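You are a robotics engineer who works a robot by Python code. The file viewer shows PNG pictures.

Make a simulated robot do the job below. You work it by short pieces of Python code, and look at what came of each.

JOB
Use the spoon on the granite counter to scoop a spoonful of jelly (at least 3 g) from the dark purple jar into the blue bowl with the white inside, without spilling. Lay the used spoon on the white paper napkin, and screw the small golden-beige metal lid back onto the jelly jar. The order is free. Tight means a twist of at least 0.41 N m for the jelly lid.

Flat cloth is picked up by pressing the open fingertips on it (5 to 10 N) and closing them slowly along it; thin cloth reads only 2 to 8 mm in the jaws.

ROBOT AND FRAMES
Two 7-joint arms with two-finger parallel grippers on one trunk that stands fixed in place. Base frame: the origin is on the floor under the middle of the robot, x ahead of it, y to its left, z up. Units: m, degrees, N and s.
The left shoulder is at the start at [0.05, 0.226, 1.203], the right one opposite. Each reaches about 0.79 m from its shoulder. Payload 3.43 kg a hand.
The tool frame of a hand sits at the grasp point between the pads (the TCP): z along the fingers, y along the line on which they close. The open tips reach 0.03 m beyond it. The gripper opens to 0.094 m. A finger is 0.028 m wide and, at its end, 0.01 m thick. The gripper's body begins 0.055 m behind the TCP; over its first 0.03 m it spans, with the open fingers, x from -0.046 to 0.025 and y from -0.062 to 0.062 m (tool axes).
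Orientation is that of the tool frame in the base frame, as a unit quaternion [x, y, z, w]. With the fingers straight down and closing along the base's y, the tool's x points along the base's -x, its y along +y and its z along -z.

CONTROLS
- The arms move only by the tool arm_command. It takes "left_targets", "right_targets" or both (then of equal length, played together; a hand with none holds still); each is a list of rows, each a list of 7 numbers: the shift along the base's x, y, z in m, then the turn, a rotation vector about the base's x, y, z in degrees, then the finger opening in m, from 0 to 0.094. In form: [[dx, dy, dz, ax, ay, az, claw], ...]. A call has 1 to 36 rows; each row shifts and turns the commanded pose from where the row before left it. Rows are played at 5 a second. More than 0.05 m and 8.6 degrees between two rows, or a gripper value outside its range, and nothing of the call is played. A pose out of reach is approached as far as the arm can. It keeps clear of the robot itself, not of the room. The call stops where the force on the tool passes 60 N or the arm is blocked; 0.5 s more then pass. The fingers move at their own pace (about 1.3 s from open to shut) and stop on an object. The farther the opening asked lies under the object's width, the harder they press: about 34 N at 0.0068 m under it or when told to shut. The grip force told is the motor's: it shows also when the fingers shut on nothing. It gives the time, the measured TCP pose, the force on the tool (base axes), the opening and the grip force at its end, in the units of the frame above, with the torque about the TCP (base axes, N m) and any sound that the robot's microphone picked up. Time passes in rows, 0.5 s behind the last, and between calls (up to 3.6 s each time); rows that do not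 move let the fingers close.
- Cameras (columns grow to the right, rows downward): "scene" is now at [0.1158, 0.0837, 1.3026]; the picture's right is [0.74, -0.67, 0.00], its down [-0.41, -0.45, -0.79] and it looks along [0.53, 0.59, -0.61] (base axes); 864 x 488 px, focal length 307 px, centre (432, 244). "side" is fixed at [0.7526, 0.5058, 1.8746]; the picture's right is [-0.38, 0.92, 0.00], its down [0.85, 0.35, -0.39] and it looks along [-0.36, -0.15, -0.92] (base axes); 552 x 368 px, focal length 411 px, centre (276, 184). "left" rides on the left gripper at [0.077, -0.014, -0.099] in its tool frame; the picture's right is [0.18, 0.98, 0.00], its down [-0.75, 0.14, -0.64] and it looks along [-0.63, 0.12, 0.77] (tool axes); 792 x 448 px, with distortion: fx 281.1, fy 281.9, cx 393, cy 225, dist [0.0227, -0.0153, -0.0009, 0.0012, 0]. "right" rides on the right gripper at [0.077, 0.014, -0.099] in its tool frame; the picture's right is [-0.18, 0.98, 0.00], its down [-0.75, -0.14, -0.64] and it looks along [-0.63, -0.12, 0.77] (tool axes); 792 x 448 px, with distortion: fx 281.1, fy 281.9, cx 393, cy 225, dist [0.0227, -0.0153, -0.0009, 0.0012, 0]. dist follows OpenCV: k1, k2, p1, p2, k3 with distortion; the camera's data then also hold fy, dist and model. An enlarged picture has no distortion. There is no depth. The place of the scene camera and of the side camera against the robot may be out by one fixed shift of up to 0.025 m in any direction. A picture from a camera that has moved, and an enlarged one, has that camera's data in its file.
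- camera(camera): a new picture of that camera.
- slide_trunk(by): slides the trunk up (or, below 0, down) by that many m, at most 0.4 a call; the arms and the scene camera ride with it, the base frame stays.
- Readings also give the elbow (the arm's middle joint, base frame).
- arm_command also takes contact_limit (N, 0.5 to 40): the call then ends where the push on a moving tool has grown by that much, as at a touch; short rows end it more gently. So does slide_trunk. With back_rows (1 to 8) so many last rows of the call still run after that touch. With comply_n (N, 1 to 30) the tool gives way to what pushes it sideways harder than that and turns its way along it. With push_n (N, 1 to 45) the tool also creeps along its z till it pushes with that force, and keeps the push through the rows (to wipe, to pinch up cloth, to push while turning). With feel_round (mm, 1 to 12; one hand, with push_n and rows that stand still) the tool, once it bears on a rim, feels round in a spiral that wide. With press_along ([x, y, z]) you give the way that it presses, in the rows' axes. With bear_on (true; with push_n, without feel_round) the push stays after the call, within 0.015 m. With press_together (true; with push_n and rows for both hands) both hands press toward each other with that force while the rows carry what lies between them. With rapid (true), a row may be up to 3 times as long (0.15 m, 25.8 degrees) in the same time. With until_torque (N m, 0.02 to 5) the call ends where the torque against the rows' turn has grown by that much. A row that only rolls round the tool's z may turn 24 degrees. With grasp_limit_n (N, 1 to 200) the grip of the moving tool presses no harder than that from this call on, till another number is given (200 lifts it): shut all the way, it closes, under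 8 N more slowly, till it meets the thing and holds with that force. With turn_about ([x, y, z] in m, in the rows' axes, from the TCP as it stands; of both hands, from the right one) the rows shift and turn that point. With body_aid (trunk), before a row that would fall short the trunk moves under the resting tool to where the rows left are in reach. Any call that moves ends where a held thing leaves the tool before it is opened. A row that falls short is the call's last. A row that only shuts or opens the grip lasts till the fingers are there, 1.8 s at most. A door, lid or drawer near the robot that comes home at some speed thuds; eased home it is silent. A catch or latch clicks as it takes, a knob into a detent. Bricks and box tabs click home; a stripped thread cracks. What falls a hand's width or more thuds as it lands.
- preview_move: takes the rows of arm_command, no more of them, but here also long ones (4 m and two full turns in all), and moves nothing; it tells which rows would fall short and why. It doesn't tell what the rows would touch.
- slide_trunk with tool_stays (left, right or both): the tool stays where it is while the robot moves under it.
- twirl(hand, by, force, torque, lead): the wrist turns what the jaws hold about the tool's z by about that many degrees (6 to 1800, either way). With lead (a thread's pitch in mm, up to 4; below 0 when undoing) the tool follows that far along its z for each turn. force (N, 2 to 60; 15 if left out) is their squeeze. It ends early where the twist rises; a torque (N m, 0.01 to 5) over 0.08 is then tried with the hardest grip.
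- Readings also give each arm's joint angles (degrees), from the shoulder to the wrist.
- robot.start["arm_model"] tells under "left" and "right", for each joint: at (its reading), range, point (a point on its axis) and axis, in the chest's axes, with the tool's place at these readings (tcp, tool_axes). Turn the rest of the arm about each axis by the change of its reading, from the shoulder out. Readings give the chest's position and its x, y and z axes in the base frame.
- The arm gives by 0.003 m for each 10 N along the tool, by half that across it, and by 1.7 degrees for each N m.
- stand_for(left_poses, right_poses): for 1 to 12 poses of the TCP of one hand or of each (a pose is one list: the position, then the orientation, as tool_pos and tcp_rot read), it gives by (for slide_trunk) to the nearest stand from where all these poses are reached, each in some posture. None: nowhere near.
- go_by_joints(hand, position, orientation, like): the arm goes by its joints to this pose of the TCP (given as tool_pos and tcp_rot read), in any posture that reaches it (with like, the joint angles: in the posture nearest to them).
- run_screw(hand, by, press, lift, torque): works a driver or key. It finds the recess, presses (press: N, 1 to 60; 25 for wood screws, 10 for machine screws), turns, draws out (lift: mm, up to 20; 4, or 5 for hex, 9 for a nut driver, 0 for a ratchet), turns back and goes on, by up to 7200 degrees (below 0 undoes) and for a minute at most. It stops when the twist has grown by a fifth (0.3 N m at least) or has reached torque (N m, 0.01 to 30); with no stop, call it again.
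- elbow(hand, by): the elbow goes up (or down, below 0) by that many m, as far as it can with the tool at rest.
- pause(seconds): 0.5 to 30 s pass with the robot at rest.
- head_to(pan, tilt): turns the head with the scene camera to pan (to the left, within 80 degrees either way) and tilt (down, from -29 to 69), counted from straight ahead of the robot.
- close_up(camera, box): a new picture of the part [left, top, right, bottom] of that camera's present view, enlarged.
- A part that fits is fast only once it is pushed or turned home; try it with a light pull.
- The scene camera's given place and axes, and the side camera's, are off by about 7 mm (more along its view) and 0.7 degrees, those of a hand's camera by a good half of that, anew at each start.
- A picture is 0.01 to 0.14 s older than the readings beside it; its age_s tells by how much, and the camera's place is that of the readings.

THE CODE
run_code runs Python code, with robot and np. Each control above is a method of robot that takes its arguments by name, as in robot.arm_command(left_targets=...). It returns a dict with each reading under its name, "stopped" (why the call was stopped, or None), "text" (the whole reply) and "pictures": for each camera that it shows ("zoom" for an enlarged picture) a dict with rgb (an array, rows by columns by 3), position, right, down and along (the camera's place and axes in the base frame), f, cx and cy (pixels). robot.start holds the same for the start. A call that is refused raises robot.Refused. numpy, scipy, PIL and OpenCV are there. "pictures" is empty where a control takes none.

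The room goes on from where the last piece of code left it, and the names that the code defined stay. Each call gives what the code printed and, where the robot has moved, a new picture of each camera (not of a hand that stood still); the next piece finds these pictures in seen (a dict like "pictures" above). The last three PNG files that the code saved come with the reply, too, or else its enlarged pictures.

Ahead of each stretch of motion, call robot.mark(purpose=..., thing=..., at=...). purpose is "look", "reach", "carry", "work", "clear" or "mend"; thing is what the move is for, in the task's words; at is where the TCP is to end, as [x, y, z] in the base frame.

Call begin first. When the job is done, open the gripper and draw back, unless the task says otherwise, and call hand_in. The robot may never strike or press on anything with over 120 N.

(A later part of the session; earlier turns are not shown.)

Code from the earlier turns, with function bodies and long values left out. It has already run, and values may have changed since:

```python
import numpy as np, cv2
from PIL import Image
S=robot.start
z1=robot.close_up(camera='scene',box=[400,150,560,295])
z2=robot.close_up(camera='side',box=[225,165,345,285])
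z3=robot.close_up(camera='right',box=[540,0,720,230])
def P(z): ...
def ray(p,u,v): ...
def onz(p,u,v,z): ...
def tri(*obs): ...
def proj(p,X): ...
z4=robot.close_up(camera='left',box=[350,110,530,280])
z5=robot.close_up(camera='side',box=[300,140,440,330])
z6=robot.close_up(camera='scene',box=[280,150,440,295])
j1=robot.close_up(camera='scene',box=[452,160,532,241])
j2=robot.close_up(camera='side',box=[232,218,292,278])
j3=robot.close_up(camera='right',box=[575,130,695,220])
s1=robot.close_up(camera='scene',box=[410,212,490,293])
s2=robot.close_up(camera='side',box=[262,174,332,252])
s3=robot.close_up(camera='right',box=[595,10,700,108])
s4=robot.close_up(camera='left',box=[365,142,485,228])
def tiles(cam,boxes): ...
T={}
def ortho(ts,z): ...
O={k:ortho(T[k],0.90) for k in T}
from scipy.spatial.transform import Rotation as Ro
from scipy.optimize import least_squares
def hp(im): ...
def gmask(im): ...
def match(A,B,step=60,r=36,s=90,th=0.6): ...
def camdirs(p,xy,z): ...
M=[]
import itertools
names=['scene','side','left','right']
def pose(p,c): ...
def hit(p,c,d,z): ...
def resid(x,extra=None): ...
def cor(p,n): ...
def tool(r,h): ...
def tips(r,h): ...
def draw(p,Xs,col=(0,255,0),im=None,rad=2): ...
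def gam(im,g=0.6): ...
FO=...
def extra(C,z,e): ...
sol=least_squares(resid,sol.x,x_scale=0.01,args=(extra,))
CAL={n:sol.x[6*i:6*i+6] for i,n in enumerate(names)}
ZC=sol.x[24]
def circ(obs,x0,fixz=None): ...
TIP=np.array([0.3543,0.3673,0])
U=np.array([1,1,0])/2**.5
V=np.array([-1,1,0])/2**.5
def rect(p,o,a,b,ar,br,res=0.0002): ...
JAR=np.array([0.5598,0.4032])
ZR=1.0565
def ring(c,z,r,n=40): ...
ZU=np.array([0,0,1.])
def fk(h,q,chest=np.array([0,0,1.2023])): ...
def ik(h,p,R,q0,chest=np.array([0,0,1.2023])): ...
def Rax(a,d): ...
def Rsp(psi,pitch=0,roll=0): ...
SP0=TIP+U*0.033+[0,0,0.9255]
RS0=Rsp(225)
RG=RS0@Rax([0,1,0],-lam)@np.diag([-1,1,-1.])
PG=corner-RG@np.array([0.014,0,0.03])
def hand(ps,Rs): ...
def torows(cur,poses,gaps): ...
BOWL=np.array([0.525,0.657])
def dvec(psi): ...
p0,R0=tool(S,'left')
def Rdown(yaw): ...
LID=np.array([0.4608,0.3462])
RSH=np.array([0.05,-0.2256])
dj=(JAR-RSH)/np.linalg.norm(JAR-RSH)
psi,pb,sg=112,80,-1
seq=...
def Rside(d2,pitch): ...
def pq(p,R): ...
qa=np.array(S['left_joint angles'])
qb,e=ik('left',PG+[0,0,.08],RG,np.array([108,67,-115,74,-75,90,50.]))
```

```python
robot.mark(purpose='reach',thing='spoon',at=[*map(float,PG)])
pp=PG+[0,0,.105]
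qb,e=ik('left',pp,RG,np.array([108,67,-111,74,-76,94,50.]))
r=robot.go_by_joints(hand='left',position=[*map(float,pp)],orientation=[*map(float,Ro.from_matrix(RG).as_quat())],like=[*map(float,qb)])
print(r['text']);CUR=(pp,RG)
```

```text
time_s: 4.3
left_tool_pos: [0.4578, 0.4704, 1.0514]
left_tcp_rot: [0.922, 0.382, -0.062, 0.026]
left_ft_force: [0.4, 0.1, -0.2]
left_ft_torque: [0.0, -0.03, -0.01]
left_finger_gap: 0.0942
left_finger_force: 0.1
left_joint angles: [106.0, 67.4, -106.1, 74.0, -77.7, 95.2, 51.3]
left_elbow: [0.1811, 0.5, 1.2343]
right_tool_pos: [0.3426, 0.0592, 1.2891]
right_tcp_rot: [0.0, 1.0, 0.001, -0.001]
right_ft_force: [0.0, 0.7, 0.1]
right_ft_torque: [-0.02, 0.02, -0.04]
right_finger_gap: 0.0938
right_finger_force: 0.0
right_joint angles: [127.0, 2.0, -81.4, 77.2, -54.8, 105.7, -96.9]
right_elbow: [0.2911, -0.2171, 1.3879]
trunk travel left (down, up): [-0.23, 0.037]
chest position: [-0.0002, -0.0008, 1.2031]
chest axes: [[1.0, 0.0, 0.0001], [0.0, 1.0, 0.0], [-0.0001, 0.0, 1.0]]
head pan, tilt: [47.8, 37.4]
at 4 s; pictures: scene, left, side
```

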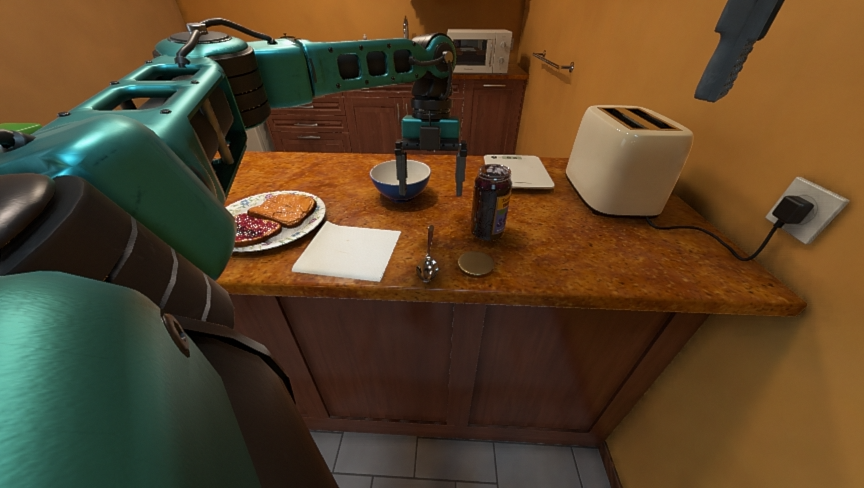

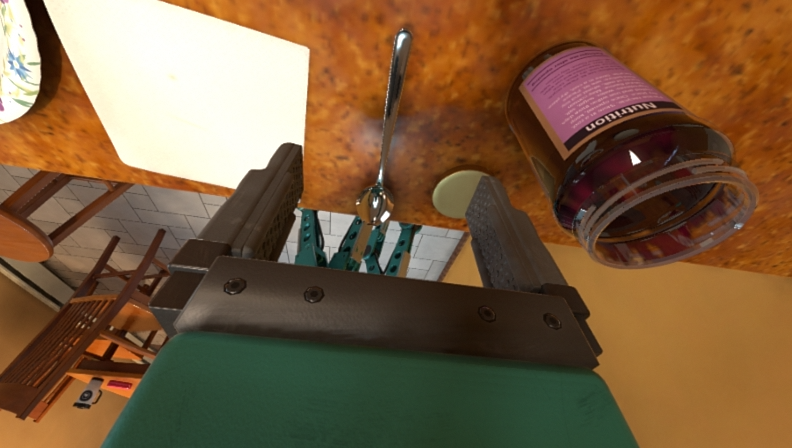

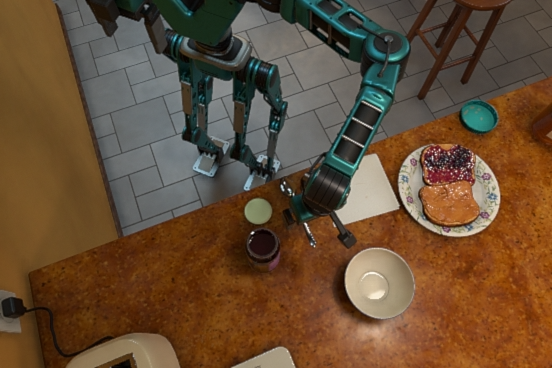

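```python
T['left2']=tiles('left',[[x,y,x+396,y+224] for x in (0,200,396) for y in (0,60)])
O['left2']=ortho(T['left2'],0.9136)
for a in ('side','scene','left'):
    Oa=ortho(T[a],0.9136)
    m=match(Oa,O['left2'],step=40,r=30)
    H,inl=cv2.findHomography(m[:,:2],m[:,2:4],cv2.RANSAC,0.001);m=m[inl.ravel()>0];print(a,len(m),(m[:,2:4]-m[:,:2]).mean(0))
    M.append((a,T[a][0],camdirs(T[a][0],m[:,:2],0.9136),'left',T['left2'][0],camdirs(T['left2'][0],m[:,2:4],0.9136)))
    a_,pa,da,b_,pb_,db=M[-1];print('  off with present fit',(hit(pa,CAL[a],da,ZC)-hit(pb_,CAL['left'],db,ZC)).mean(0))
sol2=least_squares(resid,sol.x,x_scale=0.01,args=(extra,))
for i,n in enumerate(names): print(n,sol2.x[6*i:6*i+3]*1000,np.degrees(sol2.x[6*i+3:6*i+6]))
print(sol2.x[24],sol2.fun[-28:].round(1),np.std(sol2.fun[:-52])*.6)
k1=robot.close_up(camera='left',box=[490,30,780,280]);k2=robot.close_up(camera='left',box=[300,15,480,240])
K1=cor(k1,'left');K2=cor(k2,'left')
im=gam(K1['rgb']);im=draw(K1,ring(JAR,ZR,0.027),im=im,rad=1);im=draw(K1,ring(JAR,1.005,0.033),(0,255,255),im=im,rad=1);im=draw(K1,ring(JAR,0.921,0.0368),(255,255,0),im=im,rad=1)
Image.fromarray(im).save('a.png')
prof=np.array([[0,.9265],[.033,.9255],[.063,.929],[.08,.930],[.1,.927],[.12,.923],[.14,.919],[.16,.9165],[.19,.9165]])
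Image.fromarray(draw(K2,[TIP+U*s+[0,0,h] for s,h in prof])).save('b.png')
```

```text
side 43 [-0.0119  0.0064]
  off with present fit [0.0047 0.0012]
scene 40 [-0.0175 -0.0059]
  off with present fit [0.0047 0.0011]
left 21 [ 0.0015 -0.0025]
  off with present fit [0.0052 0.001 ]
scene [-0.9312 10.5117 -2.6497] [ 0.2404 -0.4749 -0.3286]
side [ 3.3297  1.1699 14.711 ] [ 0.3871  0.2554 -0.6959]
left [ 0.889  -0.436  -6.9721] [-0.4386 -0.3058 -0.1963]
right [ 2.9775  2.2703 -3.8978] [ 0.0963  0.3255 -0.2845]
0.9157180272510238 [ 0.6  1.   0.8  1.3 -1.6  0.9 -1.2  1.2 -0.2 -0.  -0.4 -0.4 -2.3  0.1
 -2.1  0.6  1.9  0.   1.4  0.4  2.5  0.6  2.3  0.6 -0.8  0.8 -0.2  0.9] 0.1539054111976312
at 4 s; pictures: a.png, b.png
```

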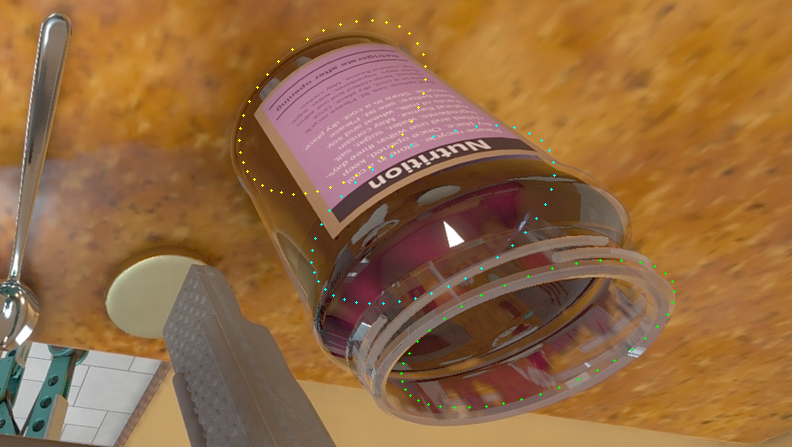

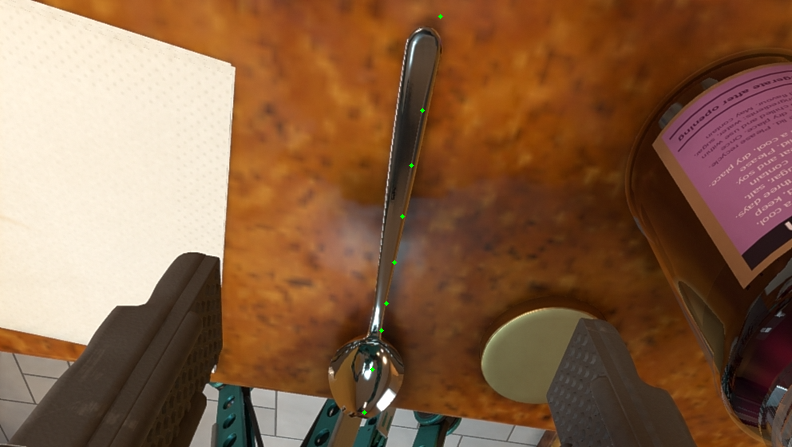

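```python
g1=robot.close_up(camera='scene',box=[385,130,475,210])
g2=robot.close_up(camera='right',box=[660,20,792,140])
r1=r
Image.fromarray(gam(draw(cor(g1,'scene'),tips(r1,'left')))).save('a.png')
Image.fromarray(gam(draw(cor(g2,'right'),tips(r1,'left')))).save('b.png')
print(proj(cor(g1,'scene'),tips(r1,'left')),proj(cor(g2,'right'),tips(r1,'left')))
print(P(g1)['position'],P(g1)['along'],P(s1)['position'],P(s1)['along'])
print(fk('left',np.array(r1['left_joint angles']),np.array(r1['chest position']))[0])
```

```text
[[278.1206 396.0347]
 [289.6364 365.0026]
 [587.477  403.8895]
 [586.3295 372.3189]] [[586.2976 194.0296]
 [602.0728 241.3921]
 [284.4812 415.5345]
 [308.2651 449.5221]]
[0.1157 0.0838 1.3032] [ 0.5331  0.5885 -0.6078] [0.1158 0.0837 1.3026] [ 0.533   0.5886 -0.6079]
[0.4575 0.4697 1.0512]
at 4 s; pictures: a.png, b.png
```

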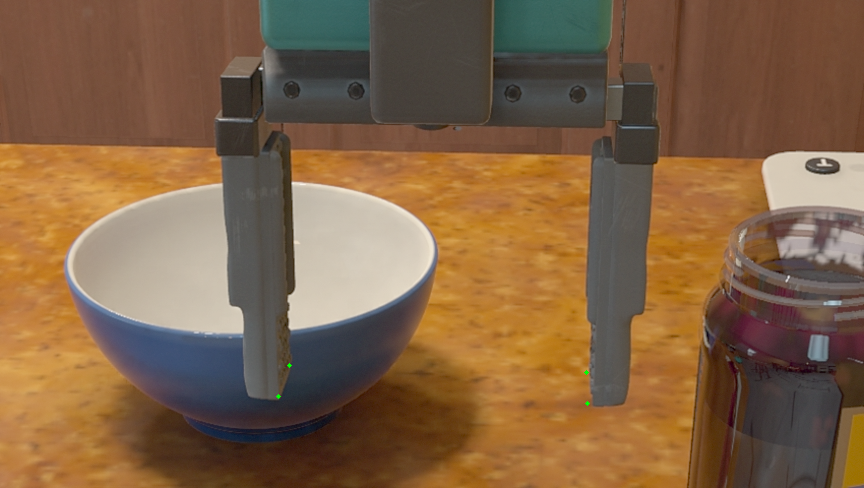

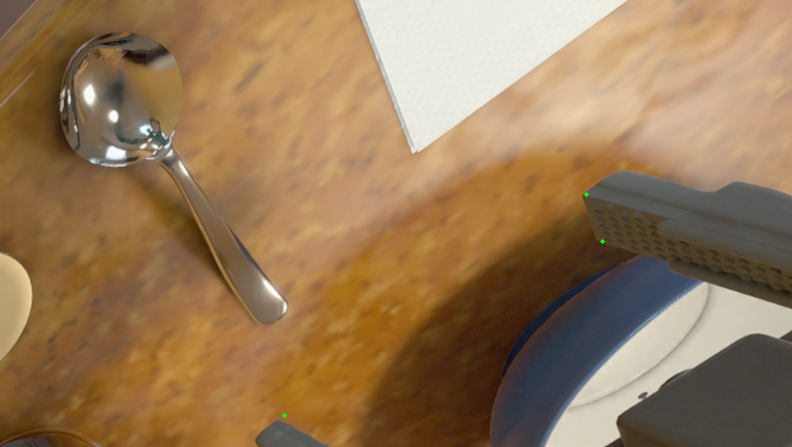

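```python
t1=tips(r1,'left')
FO2=[(g1,'scene',t1[0],277,399),(g1,'scene',t1[1],289,369),(g1,'scene',t1[2],591,407),(g2,'right',t1[0],584,196),(g2,'right',t1[1],599,241),(g2,'right',t1[2],279,419)]
pl0=tool(S,'left')[0];pr0=tool(S,'right')[0]
def isL0(p): return np.linalg.norm(P(p)['position']-S['pictures']['left']['position'])<0.005
def pose2(p,n,C,E):
    p=P(p);o,R=pose(p,C[n])
    e=None
    if n=='right': e,c=E['r'],pr0
    if n=='left' and isL0(p): e,c=E['l'],pl0
    if e is not None:
        Q=Ro.from_rotvec(e[3:]).as_matrix();o=c+Q@(o-c)+e[:3];R=Q@R
    return o,R
def resid2(x):
    C={n:x[6*i:6*i+6] for i,n in enumerate(names)};z=x[24];E={'l':x[25:31],'r':x[31:37]};r=[]
    def h2(p,n,d):
        o,R=pose2(p,n,C,E)
        if n=='left' and not isL0(p):
            Q=Ro.from_rotvec(x[37:40]).as_matrix();c=tool(r1,'left')[0];o=c+Q@(o-c);R=Q@R
        w=d@R.T;return (o+w*((z-o[2])/w[:,2:]))[:,:2]
    for a,pa,da,b,pb,db in M: r.append(((h2(pa,a,da)-h2(pb,b,db))/0.0004).ravel())
    for n in names:
        sp,sr=(0.012,0.7) if n in('scene','side') else (0.004,0.4)
        r.append(C[n][:3]/sp);r.append(C[n][3:]/np.radians(sr))
    for e in E.values(): r.append(e[:3]/0.0015);r.append(e[3:]/np.radians(0.25))
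    r.append(x[37:40]/np.radians(0.25))
    for k,(p,n,X,u,v) in enumerate(FO+FO2):
        if k<len(FO):
            e,c=(E['l'],pl0) if np.linalg.norm(X-pl0)<0.08 else (E['r'],pr0)
            X=c+Ro.from_rotvec(e[3:]).apply(X-c)+e[:3]
        o,R=pose2(p,n,C,E);p=P(p);c=R.T@(X-o);sg=0.002 if n=='side' else 0.0007
        r.append([(c[0]-c[2]*(u-p['cx'])/p['f'])/sg,(c[1]-c[2]*(v-p['cy'])/p['f'])/sg])
    return np.concatenate(r)
sol3=least_squares(resid2,np.r_[sol.x,np.zeros(15)],x_scale=0.01);x=sol3.x
sd=np.sqrt(np.diag(np.linalg.inv(sol3.jac.T@sol3.jac)))
for i,n in enumerate(names): print(n,x[6*i:6*i+3]*1000,np.degrees(x[6*i+3:6*i+6]))
print(x[24],sd[24],x[25:28]*1e3,np.degrees(x[28:31]),x[31:34]*1e3,np.degrees(x[34:37]),np.degrees(x[37:40]),sol3.fun[-40:].round(1))
CAL={n:x[6*i:6*i+6] for i,n in enumerate(names)};EE={'l':x[25:31],'r':x[31:37]};ZC=x[24]
def cor(p,n):
    p=dict(P(p));o,R=pose2(p,n,CAL,EE);p['position']=o;p['right'],p['down'],p['along']=R.T;return p
c1,c2,c3,c4=cor(s1,'scene'),cor(s2,'side'),cor(s3,'right'),cor(s4,'left')
J1,J2,J3=cor(j1,'scene'),cor(j2,'side'),cor(j3,'right');K1=cor(k1,'left');K2=cor(k2,'left')
print('lid',circ([(c1,[(484,297),(699,312),(585,235),(597,375)]),(c2,[(30,176),(158,174),(93,115),(95,236)]),(c4,[(101,305),(299,308),(198,229),(203,389)])],[.46,.35,.92,.03]))
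print('jar rim inner',circ([(J2,[(194,156),(362,153),(277,70),(278,231)]),(J3,[(395,368),(614,292),(556,253),(452,404)]),(K1,[(388,384),(659,307),(520,289),(540,398)])],[.56,.4,1.05,.03]))
print('tip',tri((c1,291,420),(c2,214,10.5),(c4,333,35),(K2,361,417)))
print('neck',tri((c1,302,272),(c2,257,113),(c3,377,198),(c4,444,194),(K2,375,335)))
print('end',tri((c1,320,78),(c2,356,342),(c3,527,423),(c4,611,427),(K2,426,28)))
Z1,Z2,Z3,Z4,Z5,Z6=cor(z1,'scene'),cor(z2,'side'),cor(z3,'right'),cor(z4,'left'),cor(z5,'side'),cor(z6,'scene')
print('bowl',circ([(Z5,[(227,272),(363,282),(291,208),(298,347)]),(Z6,[(465,80),(671,70),(570,117),(545,34)])],[.52,.67,.98,.07]))
print('napkin',[onz(Z5,u,v,ZC+.002) for u,v in((167,57),(288,26),(333,131),(208,168))])
print('curl',tri((Z5,333,131),(Z6,322,238)))
```

```text
scene [-2.2302  9.7904  1.8878] [ 0.2151 -0.2034 -0.1352]
side [ 1.2972 -0.2292 23.8996] [ 0.3165  0.317  -0.4041]
left [ 3.3209  0.7892 -4.0297] [-0.3233 -0.7295 -0.0608]
right [ 2.3045  1.9634 -1.8089] [ 0.0484  0.0947 -0.0447]
0.917092360818992 0.00037442356781881896 [ 0.3085 -1.1131 -0.6578] [ 0.1999 -0.0256  0.0479] [-0.8293  4.049  -1.3601] [-0.0113  0.052  -0.0013] [-0.2035 -0.1764  0.1129] [-2.2 -0.2 -2.2 -0.4 -2.9 -0.2 -2.3 -0.5  0.9  0.4  0.1 -0.5 -0.5 -0.3
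 -0.5 -0.   1.5 -0.3  0.3  0.5  0.5 -0.3  0.5 -0.3 -0.9 -0.2 -0.9  0.1
  1.7 -0.4  1.5 -1.   0.7 -0.4 -1.4  1.2 -0.9  2.5 -0.1  0.8]
lid (array([0.4579, 0.3466, 0.9263, 0.0325]), np.float64(0.25563541764645464))
jar rim inner (array([0.5557, 0.4029, 1.058 , 0.0265]), np.float64(0.6169854801158705))
tip (array([0.3532, 0.3674, 0.9296]), [1.4, 2.2, 0.3, 0.7])
neck (array([0.3971, 0.4116, 0.9317]), [0.8, 0.6, 0.7, 0.6, 0.4])
end (array([0.4852, 0.5   , 0.92  ]), [0.4, 0.8, 0.9, 0.3, 1.2])
bowl (array([0.5215, 0.6531, 0.9845, 0.0736]), np.float64(0.32980105582149183))
napkin [array([0.3007, 0.4295, 0.9191]), array([0.1964, 0.561 , 0.9191]), array([0.3157, 0.6564, 0.9191]), array([0.4215, 0.5284, 0.9191])]
curl (array([0.319 , 0.6555, 0.9278]), [0.8, 0.8])
at 4 s; pictures: none, as the robot has not moved
```

```python
from scipy.spatial.transform import Slerp
def ease(n):
    t=np.arange(1,n+1)/n;return 0.5*t+0.5*(3*t**2-2*t**3)
def line(a,b,n):
    sl=Slerp([0,1],Ro.from_matrix([a[1],b[1]]))
    return [(a[0]+(b[0]-a[0])*t,sl(min(t,1)).as_matrix()) for t in ease(n)]
def show(r,h='left'):
    print('stopped:',r['stopped'])
    print('\n'.join(l for l in r['text'].split('\n') if not l.startswith(('right_' if h=='left' else 'left_','chest axes','head','trunk'))))
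def play(poses,gaps,**kw):
    global CUR,r
    r=robot.arm_command(left_targets=torows(CUR,poses,gaps),**kw)
    CUR=poses[-1] if not r['stopped'] else tool(r,'left')
    show(r);return r
PG=PG+V*0.002-U*0.002
robot.mark(purpose='reach',thing='spoon',at=[*map(float,PG)])
play(line(CUR,(PG+[0,0,0.011],RG),7),[.075,.055,.04,.03,.03,.03,.03])
k3=robot.close_up(camera='left',box=[300,20,480,300]);g3=robot.close_up(camera='scene',box=[390,200,470,290])
```

```text
stopped: None
time_s: 6.2
left_tool_pos: [0.4532, 0.471, 0.9577]
left_tcp_rot: [0.921, 0.383, -0.063, 0.026]
left_ft_force: [0.5, 0.3, -0.5]
left_ft_torque: [-0.04, 0.04, 0.0]
left_finger_gap: 0.0302
left_finger_force: 0.1
left_joint angles: [94.4, 67.1, -107.8, 73.6, -78.2, 82.4, 49.8]
left_elbow: [0.188, 0.4984, 1.2096]
left joints allow a turn about the tool's z of: [220.0, -120.0]
chest position: [-0.0001, -0.0008, 1.2032]
at 6 s; pictures: scene, left, side, 084_zoom.png, 085_zoom.png
```

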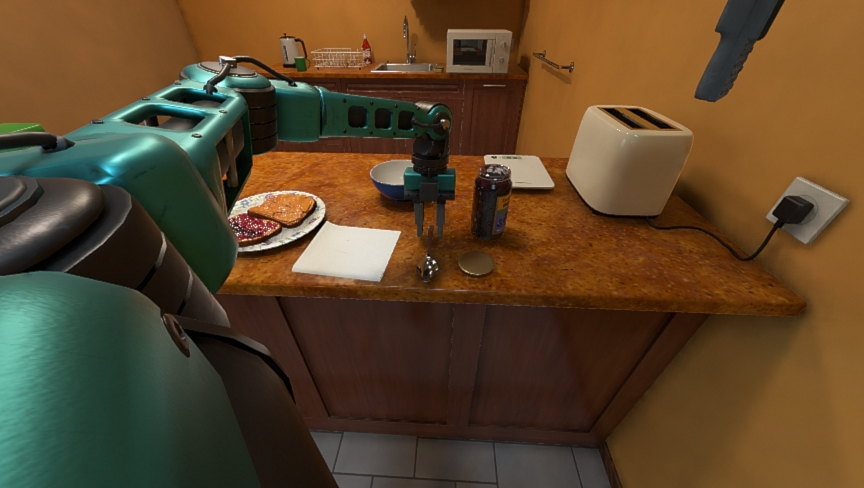

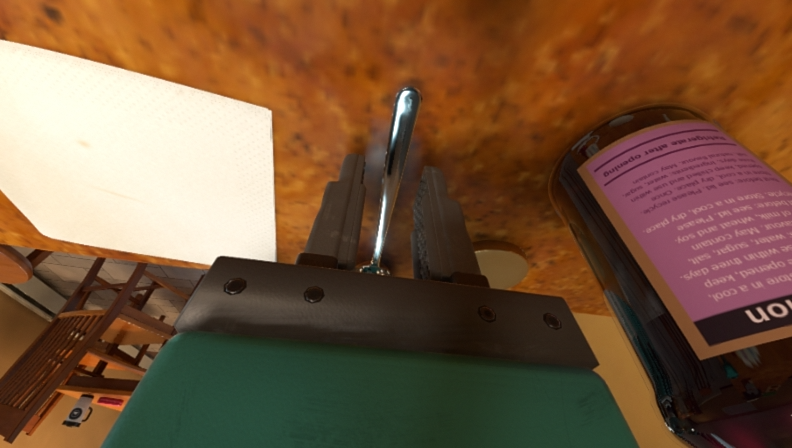

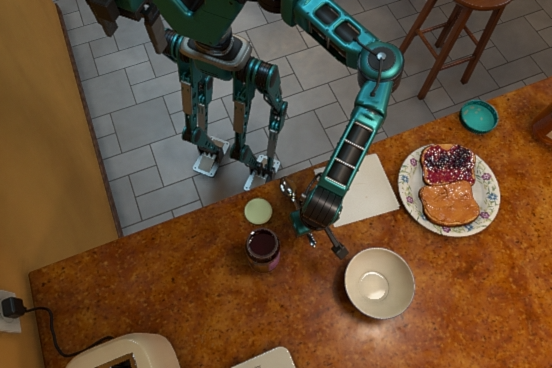

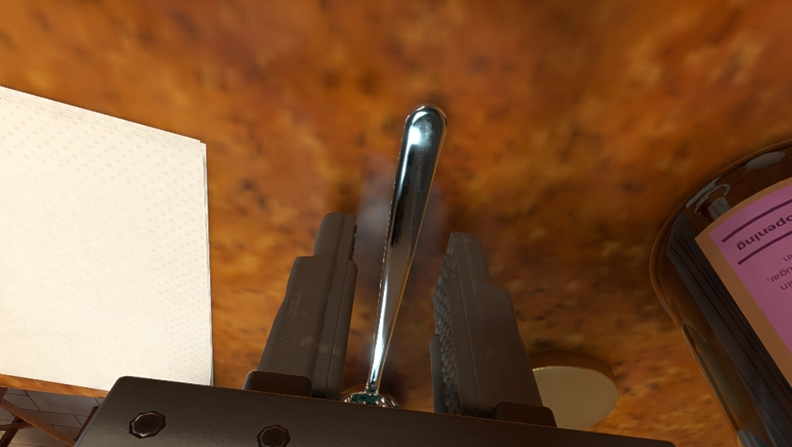

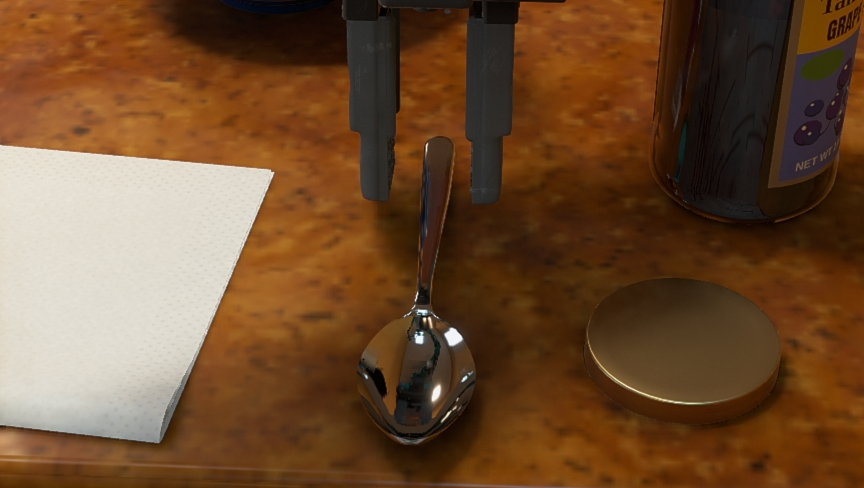

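```python
p=CUR[0]+U*0.002-V*0.0006
play([(p+[0,0,-d],RG) for d in (0.004,0.006,0.007,0.008,0.009,0.010,0.011,0.012,0.013,0.014,0.015)],0.022,contact_limit=2.5)
k3=robot.close_up(camera='left',box=[330,80,460,220]);g3=robot.close_up(camera='scene',box=[390,200,470,290])
```

```text
stopped: stopped in row 9 (left hand): the force on the tool changed by as much as was asked; the commanded pose now lies on the row's line, as far along as the tool got
time_s: 8.5
left_tool_pos: [0.4569, 0.4716, 0.9462]
left_tcp_rot: [0.921, 0.383, -0.063, 0.026]
left_ft_force: [-1.0, 0.1, 0.6]
left_ft_torque: [-0.03, 0.02, 0.01]
left_finger_gap: 0.0221
left_finger_force: 0.0
left_joint angles: [92.9, 66.4, -107.8, 72.5, -78.1, 81.0, 49.2]
left_elbow: [0.1903, 0.4977, 1.2026]
left joints allow a turn about the tool's z of: [220.0, -120.0]
chest position: [-0.0002, -0.0008, 1.2031]
stopped in row 9 (left hand): the force on the tool changed by as much as was asked; the commanded pose now lies on the row's line, as far along as the tool got
at 9 s; pictures: scene, left, side, 088_zoom.png, 089_zoom.png
```

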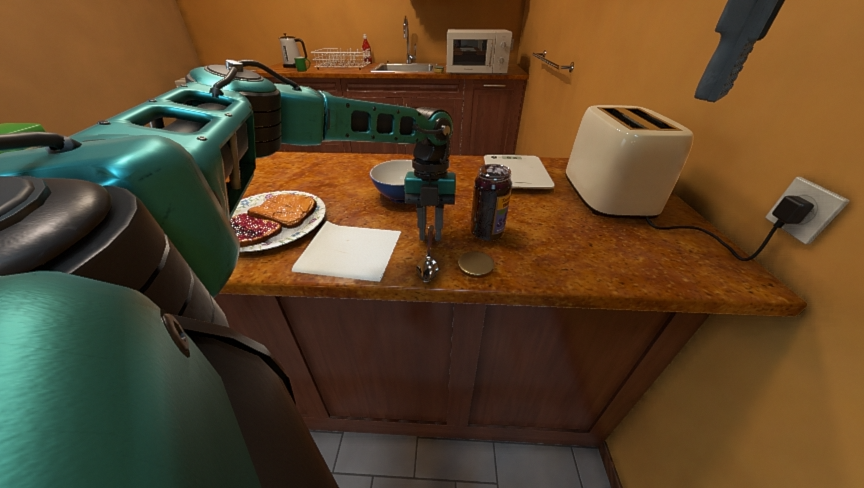

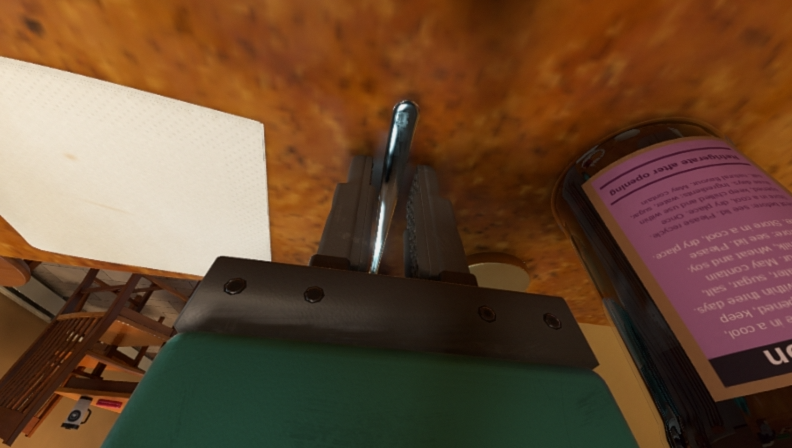

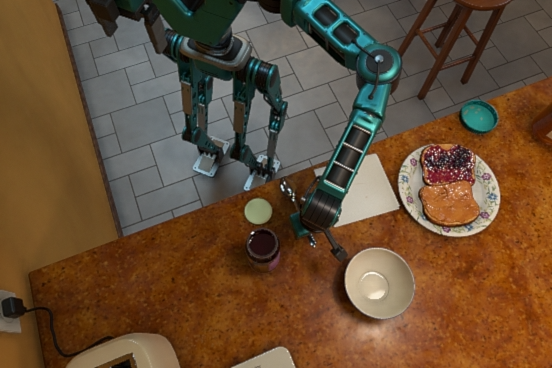

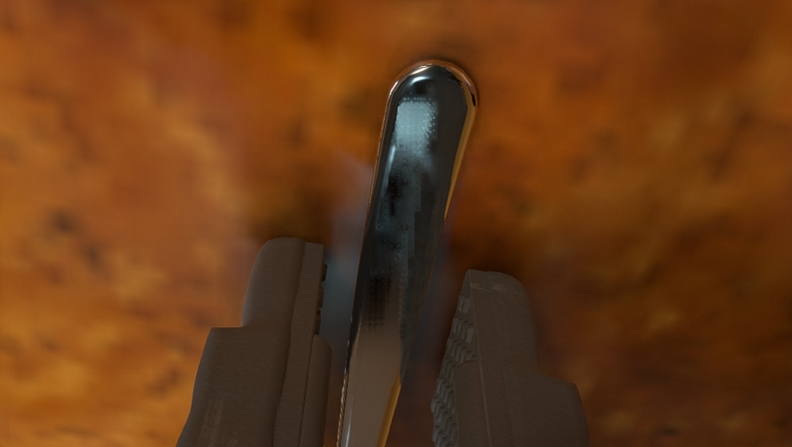

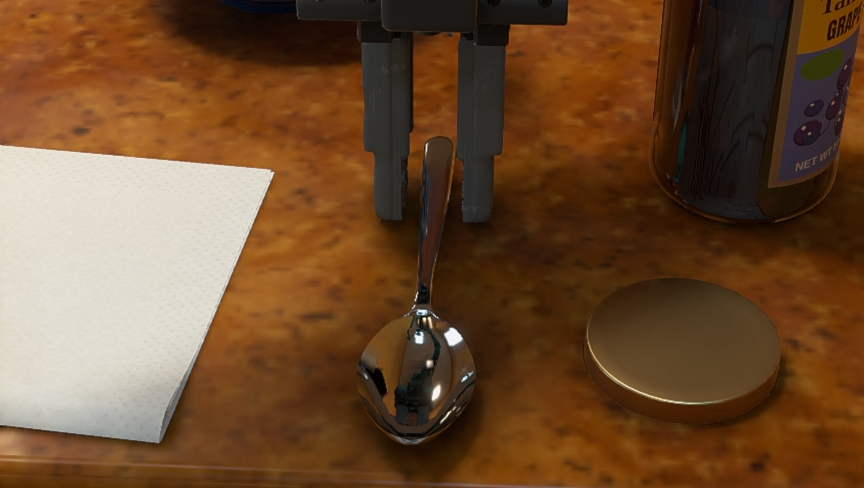

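```python
CUR=(p+[0,0,0],RG);CUR=(np.array([p[0],p[1],0.9458]),RG)
play([(CUR[0]+[0,0,0.0002],RG)]*2,0.0)
rg=r
if 0.006<r['left_finger_gap']<0.014:
    robot.mark(purpose='carry',thing='spoon',at=[0.57,0.36,1.2])
    play(line(CUR,(CUR[0]+[-0.005,0.005,0.085],RG),6),0.0)
k3=robot.close_up(camera='left',box=[330,80,460,290]);g3=robot.close_up(camera='scene',box=[380,180,470,270]);g4=robot.close_up(camera='right',box=[620,20,760,140])
```

```text
stopped: None
time_s: 9.5
left_tool_pos: [0.4569, 0.4717, 0.9463]
left_tcp_rot: [0.921, 0.383, -0.063, 0.026]
left_ft_force: [0.1, 0.5, -0.1]
left_ft_torque: [0.02, 0.03, 0.01]
left_finger_gap: 0.0102
left_finger_force: 33.6
left_joint angles: [92.9, 66.4, -107.8, 72.5, -78.0, 81.1, 49.2]
left_elbow: [0.1903, 0.4977, 1.2026]
left joints allow a turn about the tool's z of: [220.0, -120.0]
chest position: [-0.0001, -0.0008, 1.2031]
stopped: None
time_s: 11.1
left_tool_pos: [0.4514, 0.4768, 1.0321]
left_tcp_rot: [0.921, 0.383, -0.063, 0.027]
left_ft_force: [0.2, 0.2, -0.1]
left_ft_torque: [0.02, -0.04, -0.02]
left_finger_gap: 0.0102
left_finger_force: 34.0
left_joint angles: [101.8, 69.1, -103.4, 74.9, -79.3, 93.8, 50.6]
left_elbow: [0.1737, 0.4999, 1.2262]
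left joints allow a turn about the tool's z of: [220.0, -120.0]
chest position: [0.0, -0.0008, 1.2031]
at 11 s; pictures: scene, left, side, 093_zoom.png, 094_zoom.png, 095_zoom.png
```

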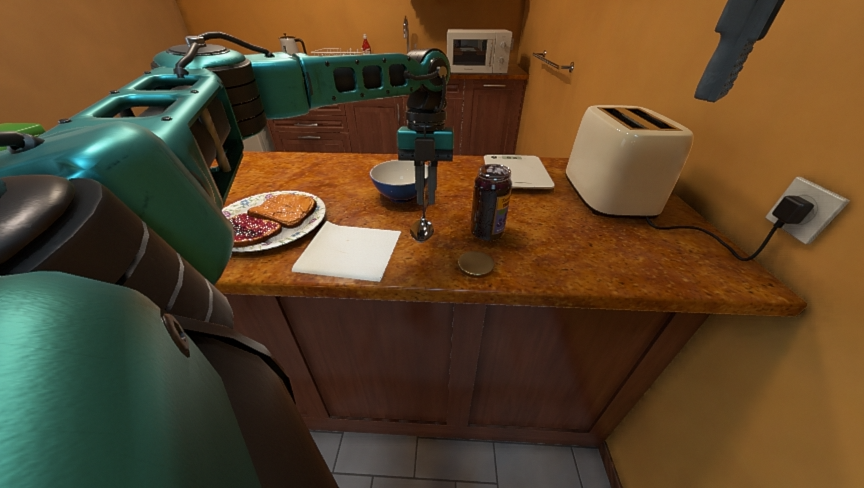

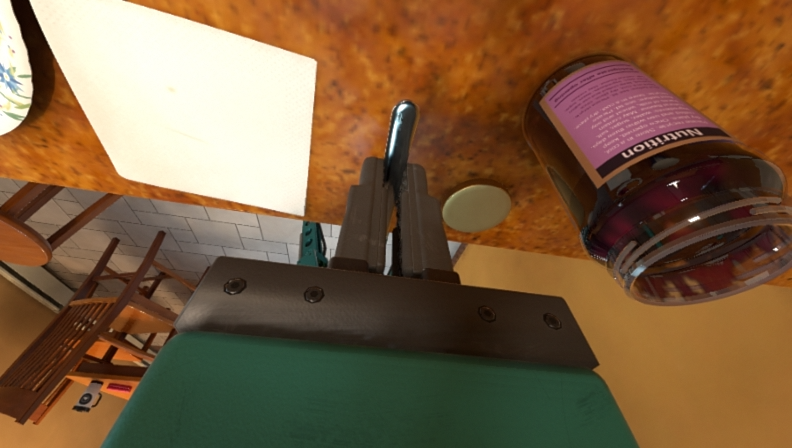

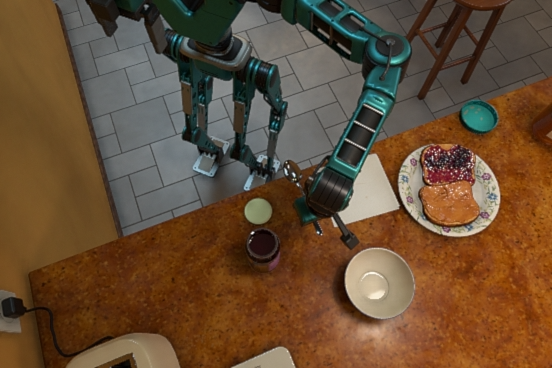

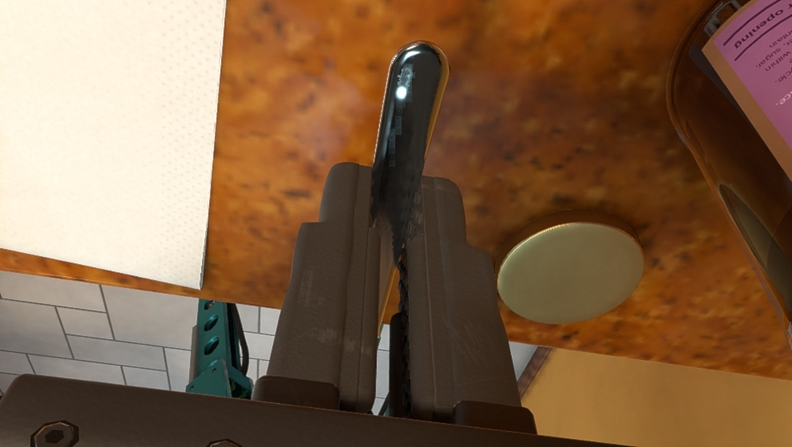

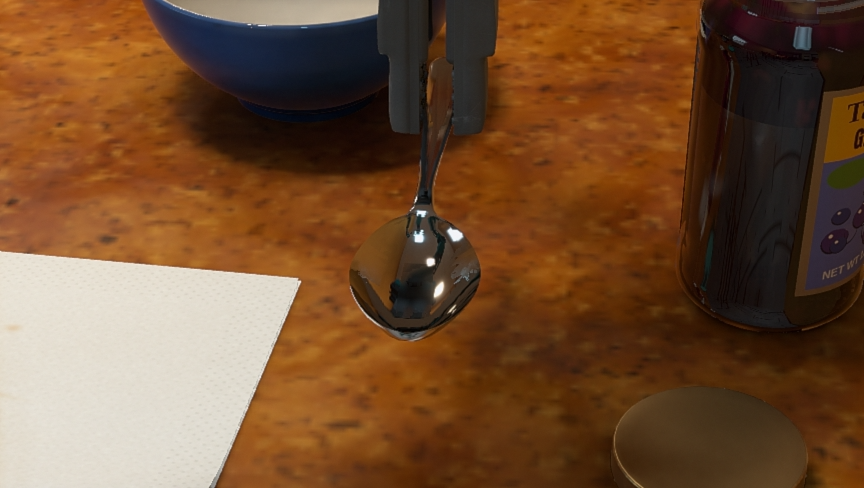

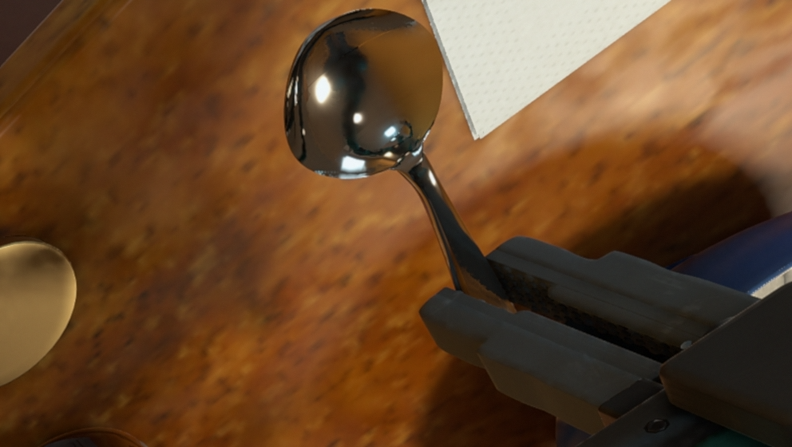

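```python
sol4=least_squares(lambda x:np.r_[resid2(x),(x[24]-0.9148)/0.0001],sol3.x,x_scale=0.01);x=sol4.x
for i,n in enumerate(names): print(n,x[6*i:6*i+3]*1000,np.degrees(x[6*i+3:6*i+6]))
print(x[24],x[25:28]*1e3,np.degrees(x[28:31]),x[31:34]*1e3,np.degrees(x[34:37]),np.degrees(x[37:40]),sol4.fun[-41:].round(1),sol3.cost,sol4.cost)
CAL={n:x[6*i:6*i+6] for i,n in enumerate(names)};EE={'l':x[25:31],'r':x[31:37]};ZC=x[24]
c1,c2,c3,c4=cor(s1,'scene'),cor(s2,'side'),cor(s3,'right'),cor(s4,'left')
J1,J2,J3=cor(j1,'scene'),cor(j2,'side'),cor(j3,'right');K1=cor(k1,'left');K2=cor(k2,'left')
print('lid',circ([(c1,[(484,297),(699,312),(585,235),(597,375)]),(c2,[(30,176),(158,174),(93,115),(95,236)]),(c4,[(101,305),(299,308),(198,229),(203,389)])],[.46,.35,.92,.03]))
jj=circ([(J2,[(194,156),(362,153),(277,70),(278,231)]),(J3,[(395,368),(614,292),(556,253),(452,404)]),(K1,[(388,384),(659,307),(520,289),(540,398)])],[.56,.4,1.05,.03]);print('jar',jj)
tp=tri((c1,291,420),(c2,214,10.5),(c4,333,35),(K2,361,417))[0];en=tri((c1,320,78),(c2,356,342),(c3,527,423),(c4,611,427),(K2,426,28))[0];print(tp,en)
Z5,Z6=cor(z5,'side'),cor(z6,'scene')
bb=circ([(Z5,[(227,272),(363,282),(291,208),(298,347)]),(Z6,[(465,80),(671,70),(570,117),(545,34)])],[.52,.67,.98,.07]);print('bowl',bb)
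JAR=jj[0][:2];ZR=jj[0][2];BOWL=bb[0][:2];ZB=bb[0][2]
# spoon model (mm): s from the tip, half width
sb=np.array([0,2,5,10,17,25,32,40,48,55,60,63.]);wb=np.array([0,5.5,9,13,17,19.3,19.8,19,16.3,12,7,3.5])
rim=np.array([[33-s,sg*w,0] for s,w in zip(sb,wb) for sg in(-1,1)])
under=np.array([[33-s,k*w,-12*(w/19.8)**1.5*(1-k*k)] for s,w in zip(sb,wb) for k in(-.7,-.35,0,.35,.7)])
sh=np.arange(64,188,4.);hh=np.interp(sh,[63,70,80,100,120,140,160,188],[2,4,4.5,1.5,-2.5,-6.5,-9,-10]);wh=np.interp(sh,[63,75,125,160,180,188],[3.5,2.5,4.5,5.8,6,3])
hd=np.array([[33-s,sg*w,h+dz] for s,w,h in zip(sh,wh,hh) for sg in(-1,1) for dz in(-2,1)])
SPM=np.vstack([rim,under,hd])/1000;RIM=rim/1000
SP0=tp+U*0.033+[0,0,-0.001];pg,Rg=tool(rg,'left')
R_ts=Rg.T@RS0;p_ts=Rg.T@(SP0-pg);print(p_ts)
def spoon_pts(r,Mo=SPM):
    p,R=tool(r,'left');return p+(p_ts+Mo@R_ts.T)@R.T
g5=robot.close_up(camera='side',box=[265,150,345,240])
OUT=np.vstack([rim,hd[1::2]])/1000
Image.fromarray(draw(cor(g3,'scene'),spoon_pts(r,OUT),rad=1)).save('a.png')
Image.fromarray(draw(cor(g4,'right'),spoon_pts(r,OUT),rad=1)).save('b.png')
Image.fromarray(draw(cor(g5,'side'),spoon_pts(r,OUT),rad=1)).save('c.png')
```

```text
scene [-2.575  11.3148 -2.3877] [ 0.212  -0.1785 -0.1162]
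side [ 0.7439  0.0033 16.7285] [ 0.3197  0.3272 -0.3763]
left [ 3.2616 -0.3852 -4.9972] [-0.4571 -0.7145  0.0092]
right [ 1.8943  2.2635 -2.9727] [0.053  0.144  0.0021]
0.9149526121016951 [-0.9532 -1.8291  0.6647] [0.1229 0.0777 0.0599] [-2.0346  1.1522 -0.1493] [-0.0847  0.0601 -0.031 ] [-0.0374 -0.2208  0.1188] [-1.8  1.2 -1.8  1.2 -3.2  0.9 -2.7  0.8  1.7  0.1  1.  -0.5 -0.7 -0.5
 -0.7  0.   1.8 -1.4  0.9 -0.8  0.7 -0.4  0.7 -0.4 -1.1 -0.4 -0.7 -0.
  2.3 -1.6  2.1 -2.1  0.4 -1.7 -0.9  2.  -0.4  3.1  1.4  0.9  1.5] 103.45045729757885 120.9432225638314
lid (array([0.4581, 0.3459, 0.9243, 0.0328]), np.float64(0.25580199645357155))
jar (array([0.5568, 0.4026, 1.0574, 0.0267]), np.float64(0.5980565875229574))
[0.3524 0.3668 0.9278] [0.4857 0.5005 0.918 ]
bowl (array([0.5225, 0.6552, 0.983 , 0.0743]), np.float64(0.33423022556548754))
[-0.1114 -0.0001  0.0349]
at 11 s; pictures: a.png, b.png, c.png
```

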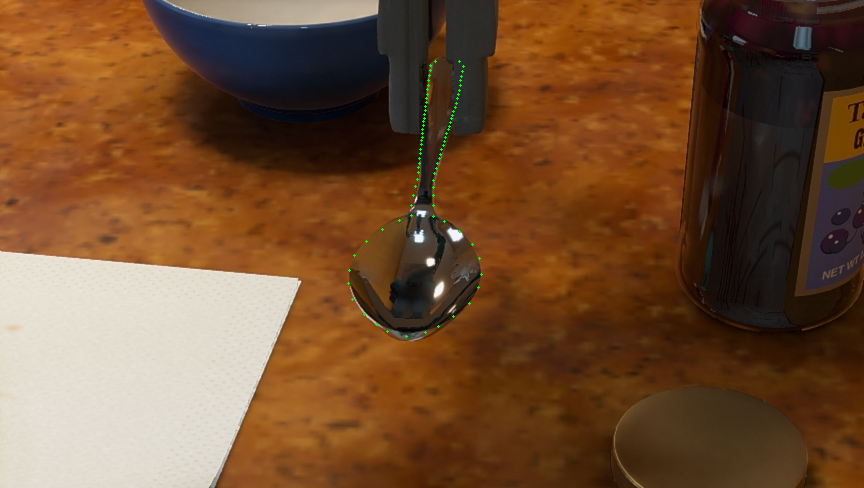

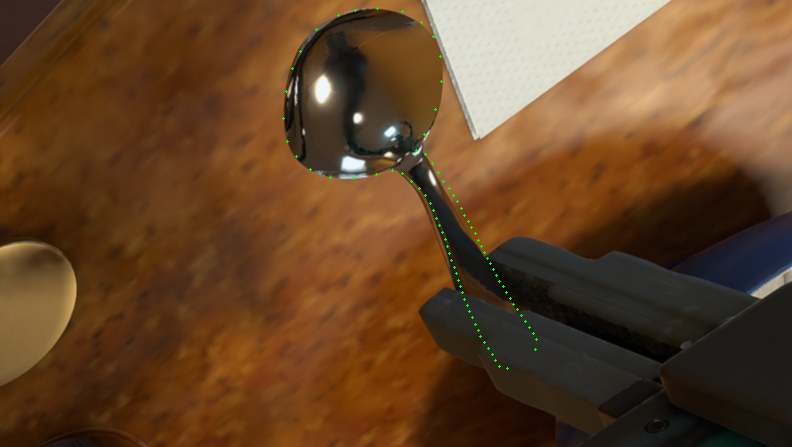

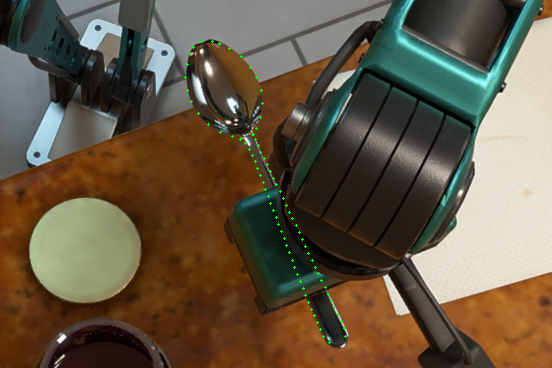

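```python
WALL=np.array([[0.033,0.92],[0.033,1.024],[0.0265,1.037],[0.0265,ZR],[0.031,ZR],[0.031,1.039],[0.037,1.026],[0.037,0.915]])
from matplotlib.path import Path as MP
WP=MP(WALL)
def sdist(X):
    q=np.c_[np.linalg.norm(X[:,:2]-JAR,axis=1),X[:,2]];d=np.full(len(q),9.)
    for a,b in zip(WALL,np.roll(WALL,-1,0)):
        t=np.clip((q-a)@(b-a)/((b-a)@(b-a)),0,1);d=np.minimum(d,np.linalg.norm(q-a-t[:,None]*(b-a),axis=1))
    return np.where(WP.contains_points(q),-d,d)
def boxpts(xr,yr,zr,n=(3,3,6)): return np.array(list(itertools.product(np.linspace(*xr,n[0]),np.linspace(*yr,n[1]),np.linspace(*zr,n[2]))))
GR=np.vstack([boxpts((-.014,.014),(-.017,.017),(0,.03)),boxpts((-.015,.015),(-.021,.021),(-.055,0),(3,3,10)),boxpts((-.046,.025),(-.055,.055),(-.11,-.055),(6,9,5)),boxpts((.05,.105),(-.04,.012),(-.125,-.075)),boxpts((-.045,.045),(-.045,.045),(-.23,-.11))])
def clear(ps,Rs):
    p,R=hand(ps,Rs);return min(sdist(ps+SPM@Rs.T).min(),sdist(p+GR@R.T).min()-0.002)
def best(z,pitch,psi=112):
    os=np.arange(-0.01,0.026,0.0005);c=[clear(np.r_[JAR,z]+o*dvec(psi),Rsp(psi,pitch)) for o in os];i=int(np.argmax(c));return os[i],c[i]
for z in np.arange(0.975,1.08,0.005):
    for pitch in range(0,91,1):
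        o,c=best(z,pitch)
        if c>=0.003: break
    print(round(z,3),pitch,round(o*1000,1),round(c*1000,1),'| at 75:',np.round(np.array(best(z,75))*1000,1))
```

```text
Traceback (most recent call last):
  File "code23", line 3, in <module>
    from matplotlib.path import Path as MP
ModuleNotFoundError: No module named 'matplotlib'
at 11 s; pictures: none, as the robot has not moved
```

```python
def sdist(X):
    q=np.c_[np.linalg.norm(X[:,:2]-JAR,axis=1),X[:,2]];d=np.full(len(q),9.)
    for a,b in zip(WALL,np.roll(WALL,-1,0)):
        t=np.clip((q-a)@(b-a)/((b-a)@(b-a)),0,1);d=np.minimum(d,np.linalg.norm(q-a-t[:,None]*(b-a),axis=1))
    ins=(q[:,1]<ZR)&(q[:,0]>np.interp(q[:,1],[1.024,1.037],[.033,.0265]))&(q[:,0]<np.interp(q[:,1],[1.026,1.039],[.037,.031]))
    return np.where(ins,-d,d)
def boxpts(xr,yr,zr,n=(3,3,6)): return np.array(list(itertools.product(np.linspace(*xr,n[0]),np.linspace(*yr,n[1]),np.linspace(*zr,n[2]))))
GR=np.vstack([boxpts((-.014,.014),(-.017,.017),(0,.03)),boxpts((-.015,.015),(-.021,.021),(-.055,0),(3,3,10)),boxpts((-.046,.025),(-.055,.055),(-.11,-.055),(6,9,5)),boxpts((.05,.105),(-.04,.012),(-.125,-.075)),boxpts((-.045,.045),(-.045,.045),(-.23,-.11))])
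def clear(ps,Rs):
    p,R=hand(ps,Rs);return min(sdist(ps+SPM@Rs.T).min(),sdist(p+GR@R.T).min()-0.002)
def best(z,pitch,psi=112):
    os=np.arange(-0.01,0.026,0.0005);c=[clear(np.r_[JAR,z]+o*dvec(psi),Rsp(psi,pitch)) for o in os];i=int(np.argmax(c));return os[i],c[i]
for z in np.arange(0.975,1.08,0.005):
    for pitch in range(0,91,1):
        o,c=best(z,pitch)
        if c>=0.003: break
    print(round(z,3),pitch,round(o*1000,1),round(c*1000,1),'| at 75:',np.round(np.array(best(z,75))*1000,1))
```

```text
0.975 69 15.0 3.3 | at 75: [14.5  7.3]
0.98 66 16.5 3.1 | at 75: [10.  10.2]
0.985 65 15.5 3.5 | at 75: [ 8.  11.2]
0.99 63 15.0 3.0 | at 75: [ 6.5 11.9]
0.995 62 13.5 3.9 | at 75: [ 5.  12.4]
1.0 59 12.5 3.0 | at 75: [ 3.  12.9]
1.005 57 11.5 3.5 | at 75: [ 1.  13.2]
1.01 55 10.5 3.6 | at 75: [-0.5 13.2]
1.015 52 9.5 3.2 | at 75: [ 4.  12.5]
1.02 49 8.0 3.3 | at 75: [ 4.  10.5]
1.025 46 6.5 3.6 | at 75: [2.  9.1]
1.03 42 5.0 3.3 | at 75: [2.  7.5]
1.035 38 3.5 3.1 | at 75: [-0.5  7.3]
1.04 34 2.5 3.1 | at 75: [-0.5  6.7]
1.045 34 0.5 3.3 | at 75: [-0.5  6.7]
1.05 34 -2.0 3.1 | at 75: [-0.5  6.7]
1.055 30 -5.5 3.0 | at 75: [-0.5  6.7]
1.06 27 -6.0 3.1 | at 75: [-0.5  6.9]
1.065 0 -1.0 4.0 | at 75: [-2.   7.2]
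1.07 0 -1.0 7.7 | at 75: [-2.   8.7]
1.075 0 -1.5 12.3 | at 75: [-4.   9.7]
1.08 0 -1.5 16.9 | at 75: [-4.  11.9]
at 11 s; pictures: none, as the robot has not moved
```

```python
PSI=112
def spoon_of(h): 
    p,R=h;return p+R@p_ts,R@R_ts
A=CUR;B=hand(np.r_[JAR,1.097]-0.003*dvec(PSI),Rsp(PSI,70))
def bez(pts,t):
    pts=[np.array(p,float) for p in pts]
    while len(pts)>1: pts=[a+(b-a)*t for a,b in zip(pts,pts[1:])]
    return pts[0]
path=[(bez([A[0],A[0]+[0.02,-0.01,0.12],B[0]+[-0.01,0.01,0.025],B[0]],t),Rsp(225+(PSI-225)*t,70*t)@R_ts.T) for t in ease(21)]
print([round(clear(*spoon_of(h))*1000) for h in path])
rows=np.array(torows(CUR,path,0));print(np.linalg.norm(rows[:,:3],axis=1).max(),np.linalg.norm(rows[:,3:6],axis=1).max())
more=[hand(np.r_[JAR,0.985],Rsp(PSI,75)),hand(np.r_[JAR,0.985]+0.015*dvec(PSI),Rsp(PSI,65)),hand([*JAR,1.04],Rsp(PSI,34)),hand([*JAR,1.075],Rsp(PSI,0)),
 hand([*BOWL,1.02],Rsp(80,0)),hand([*BOWL,1.0],Rsp(80,20,-45)),hand([*BOWL,0.99],Rsp(90,35,-90)),hand([*BOWL,0.99],Rsp(100,45,-120))]
print(robot.preview_move(left_targets=torows(CUR,path+more,0))['text'])
```

```text
[50, 56, 61, 59, 52, 49, 52, 61, 72, 80, 87, 76, 65, 54, 43, 34, 25, 18, 15, 17, 20]
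0.018431594917599724 7.907342868432154
left hand would fall short: row 28, 29 (row 28: joint 3 at its end (1 is at the shoulder); short by 0.003 m and 10.0 degrees; another posture of the arm reaches the last pose; with body_aid the robot looks for a place from which the rows are in reach)
at 11 s; pictures: scene, side
```

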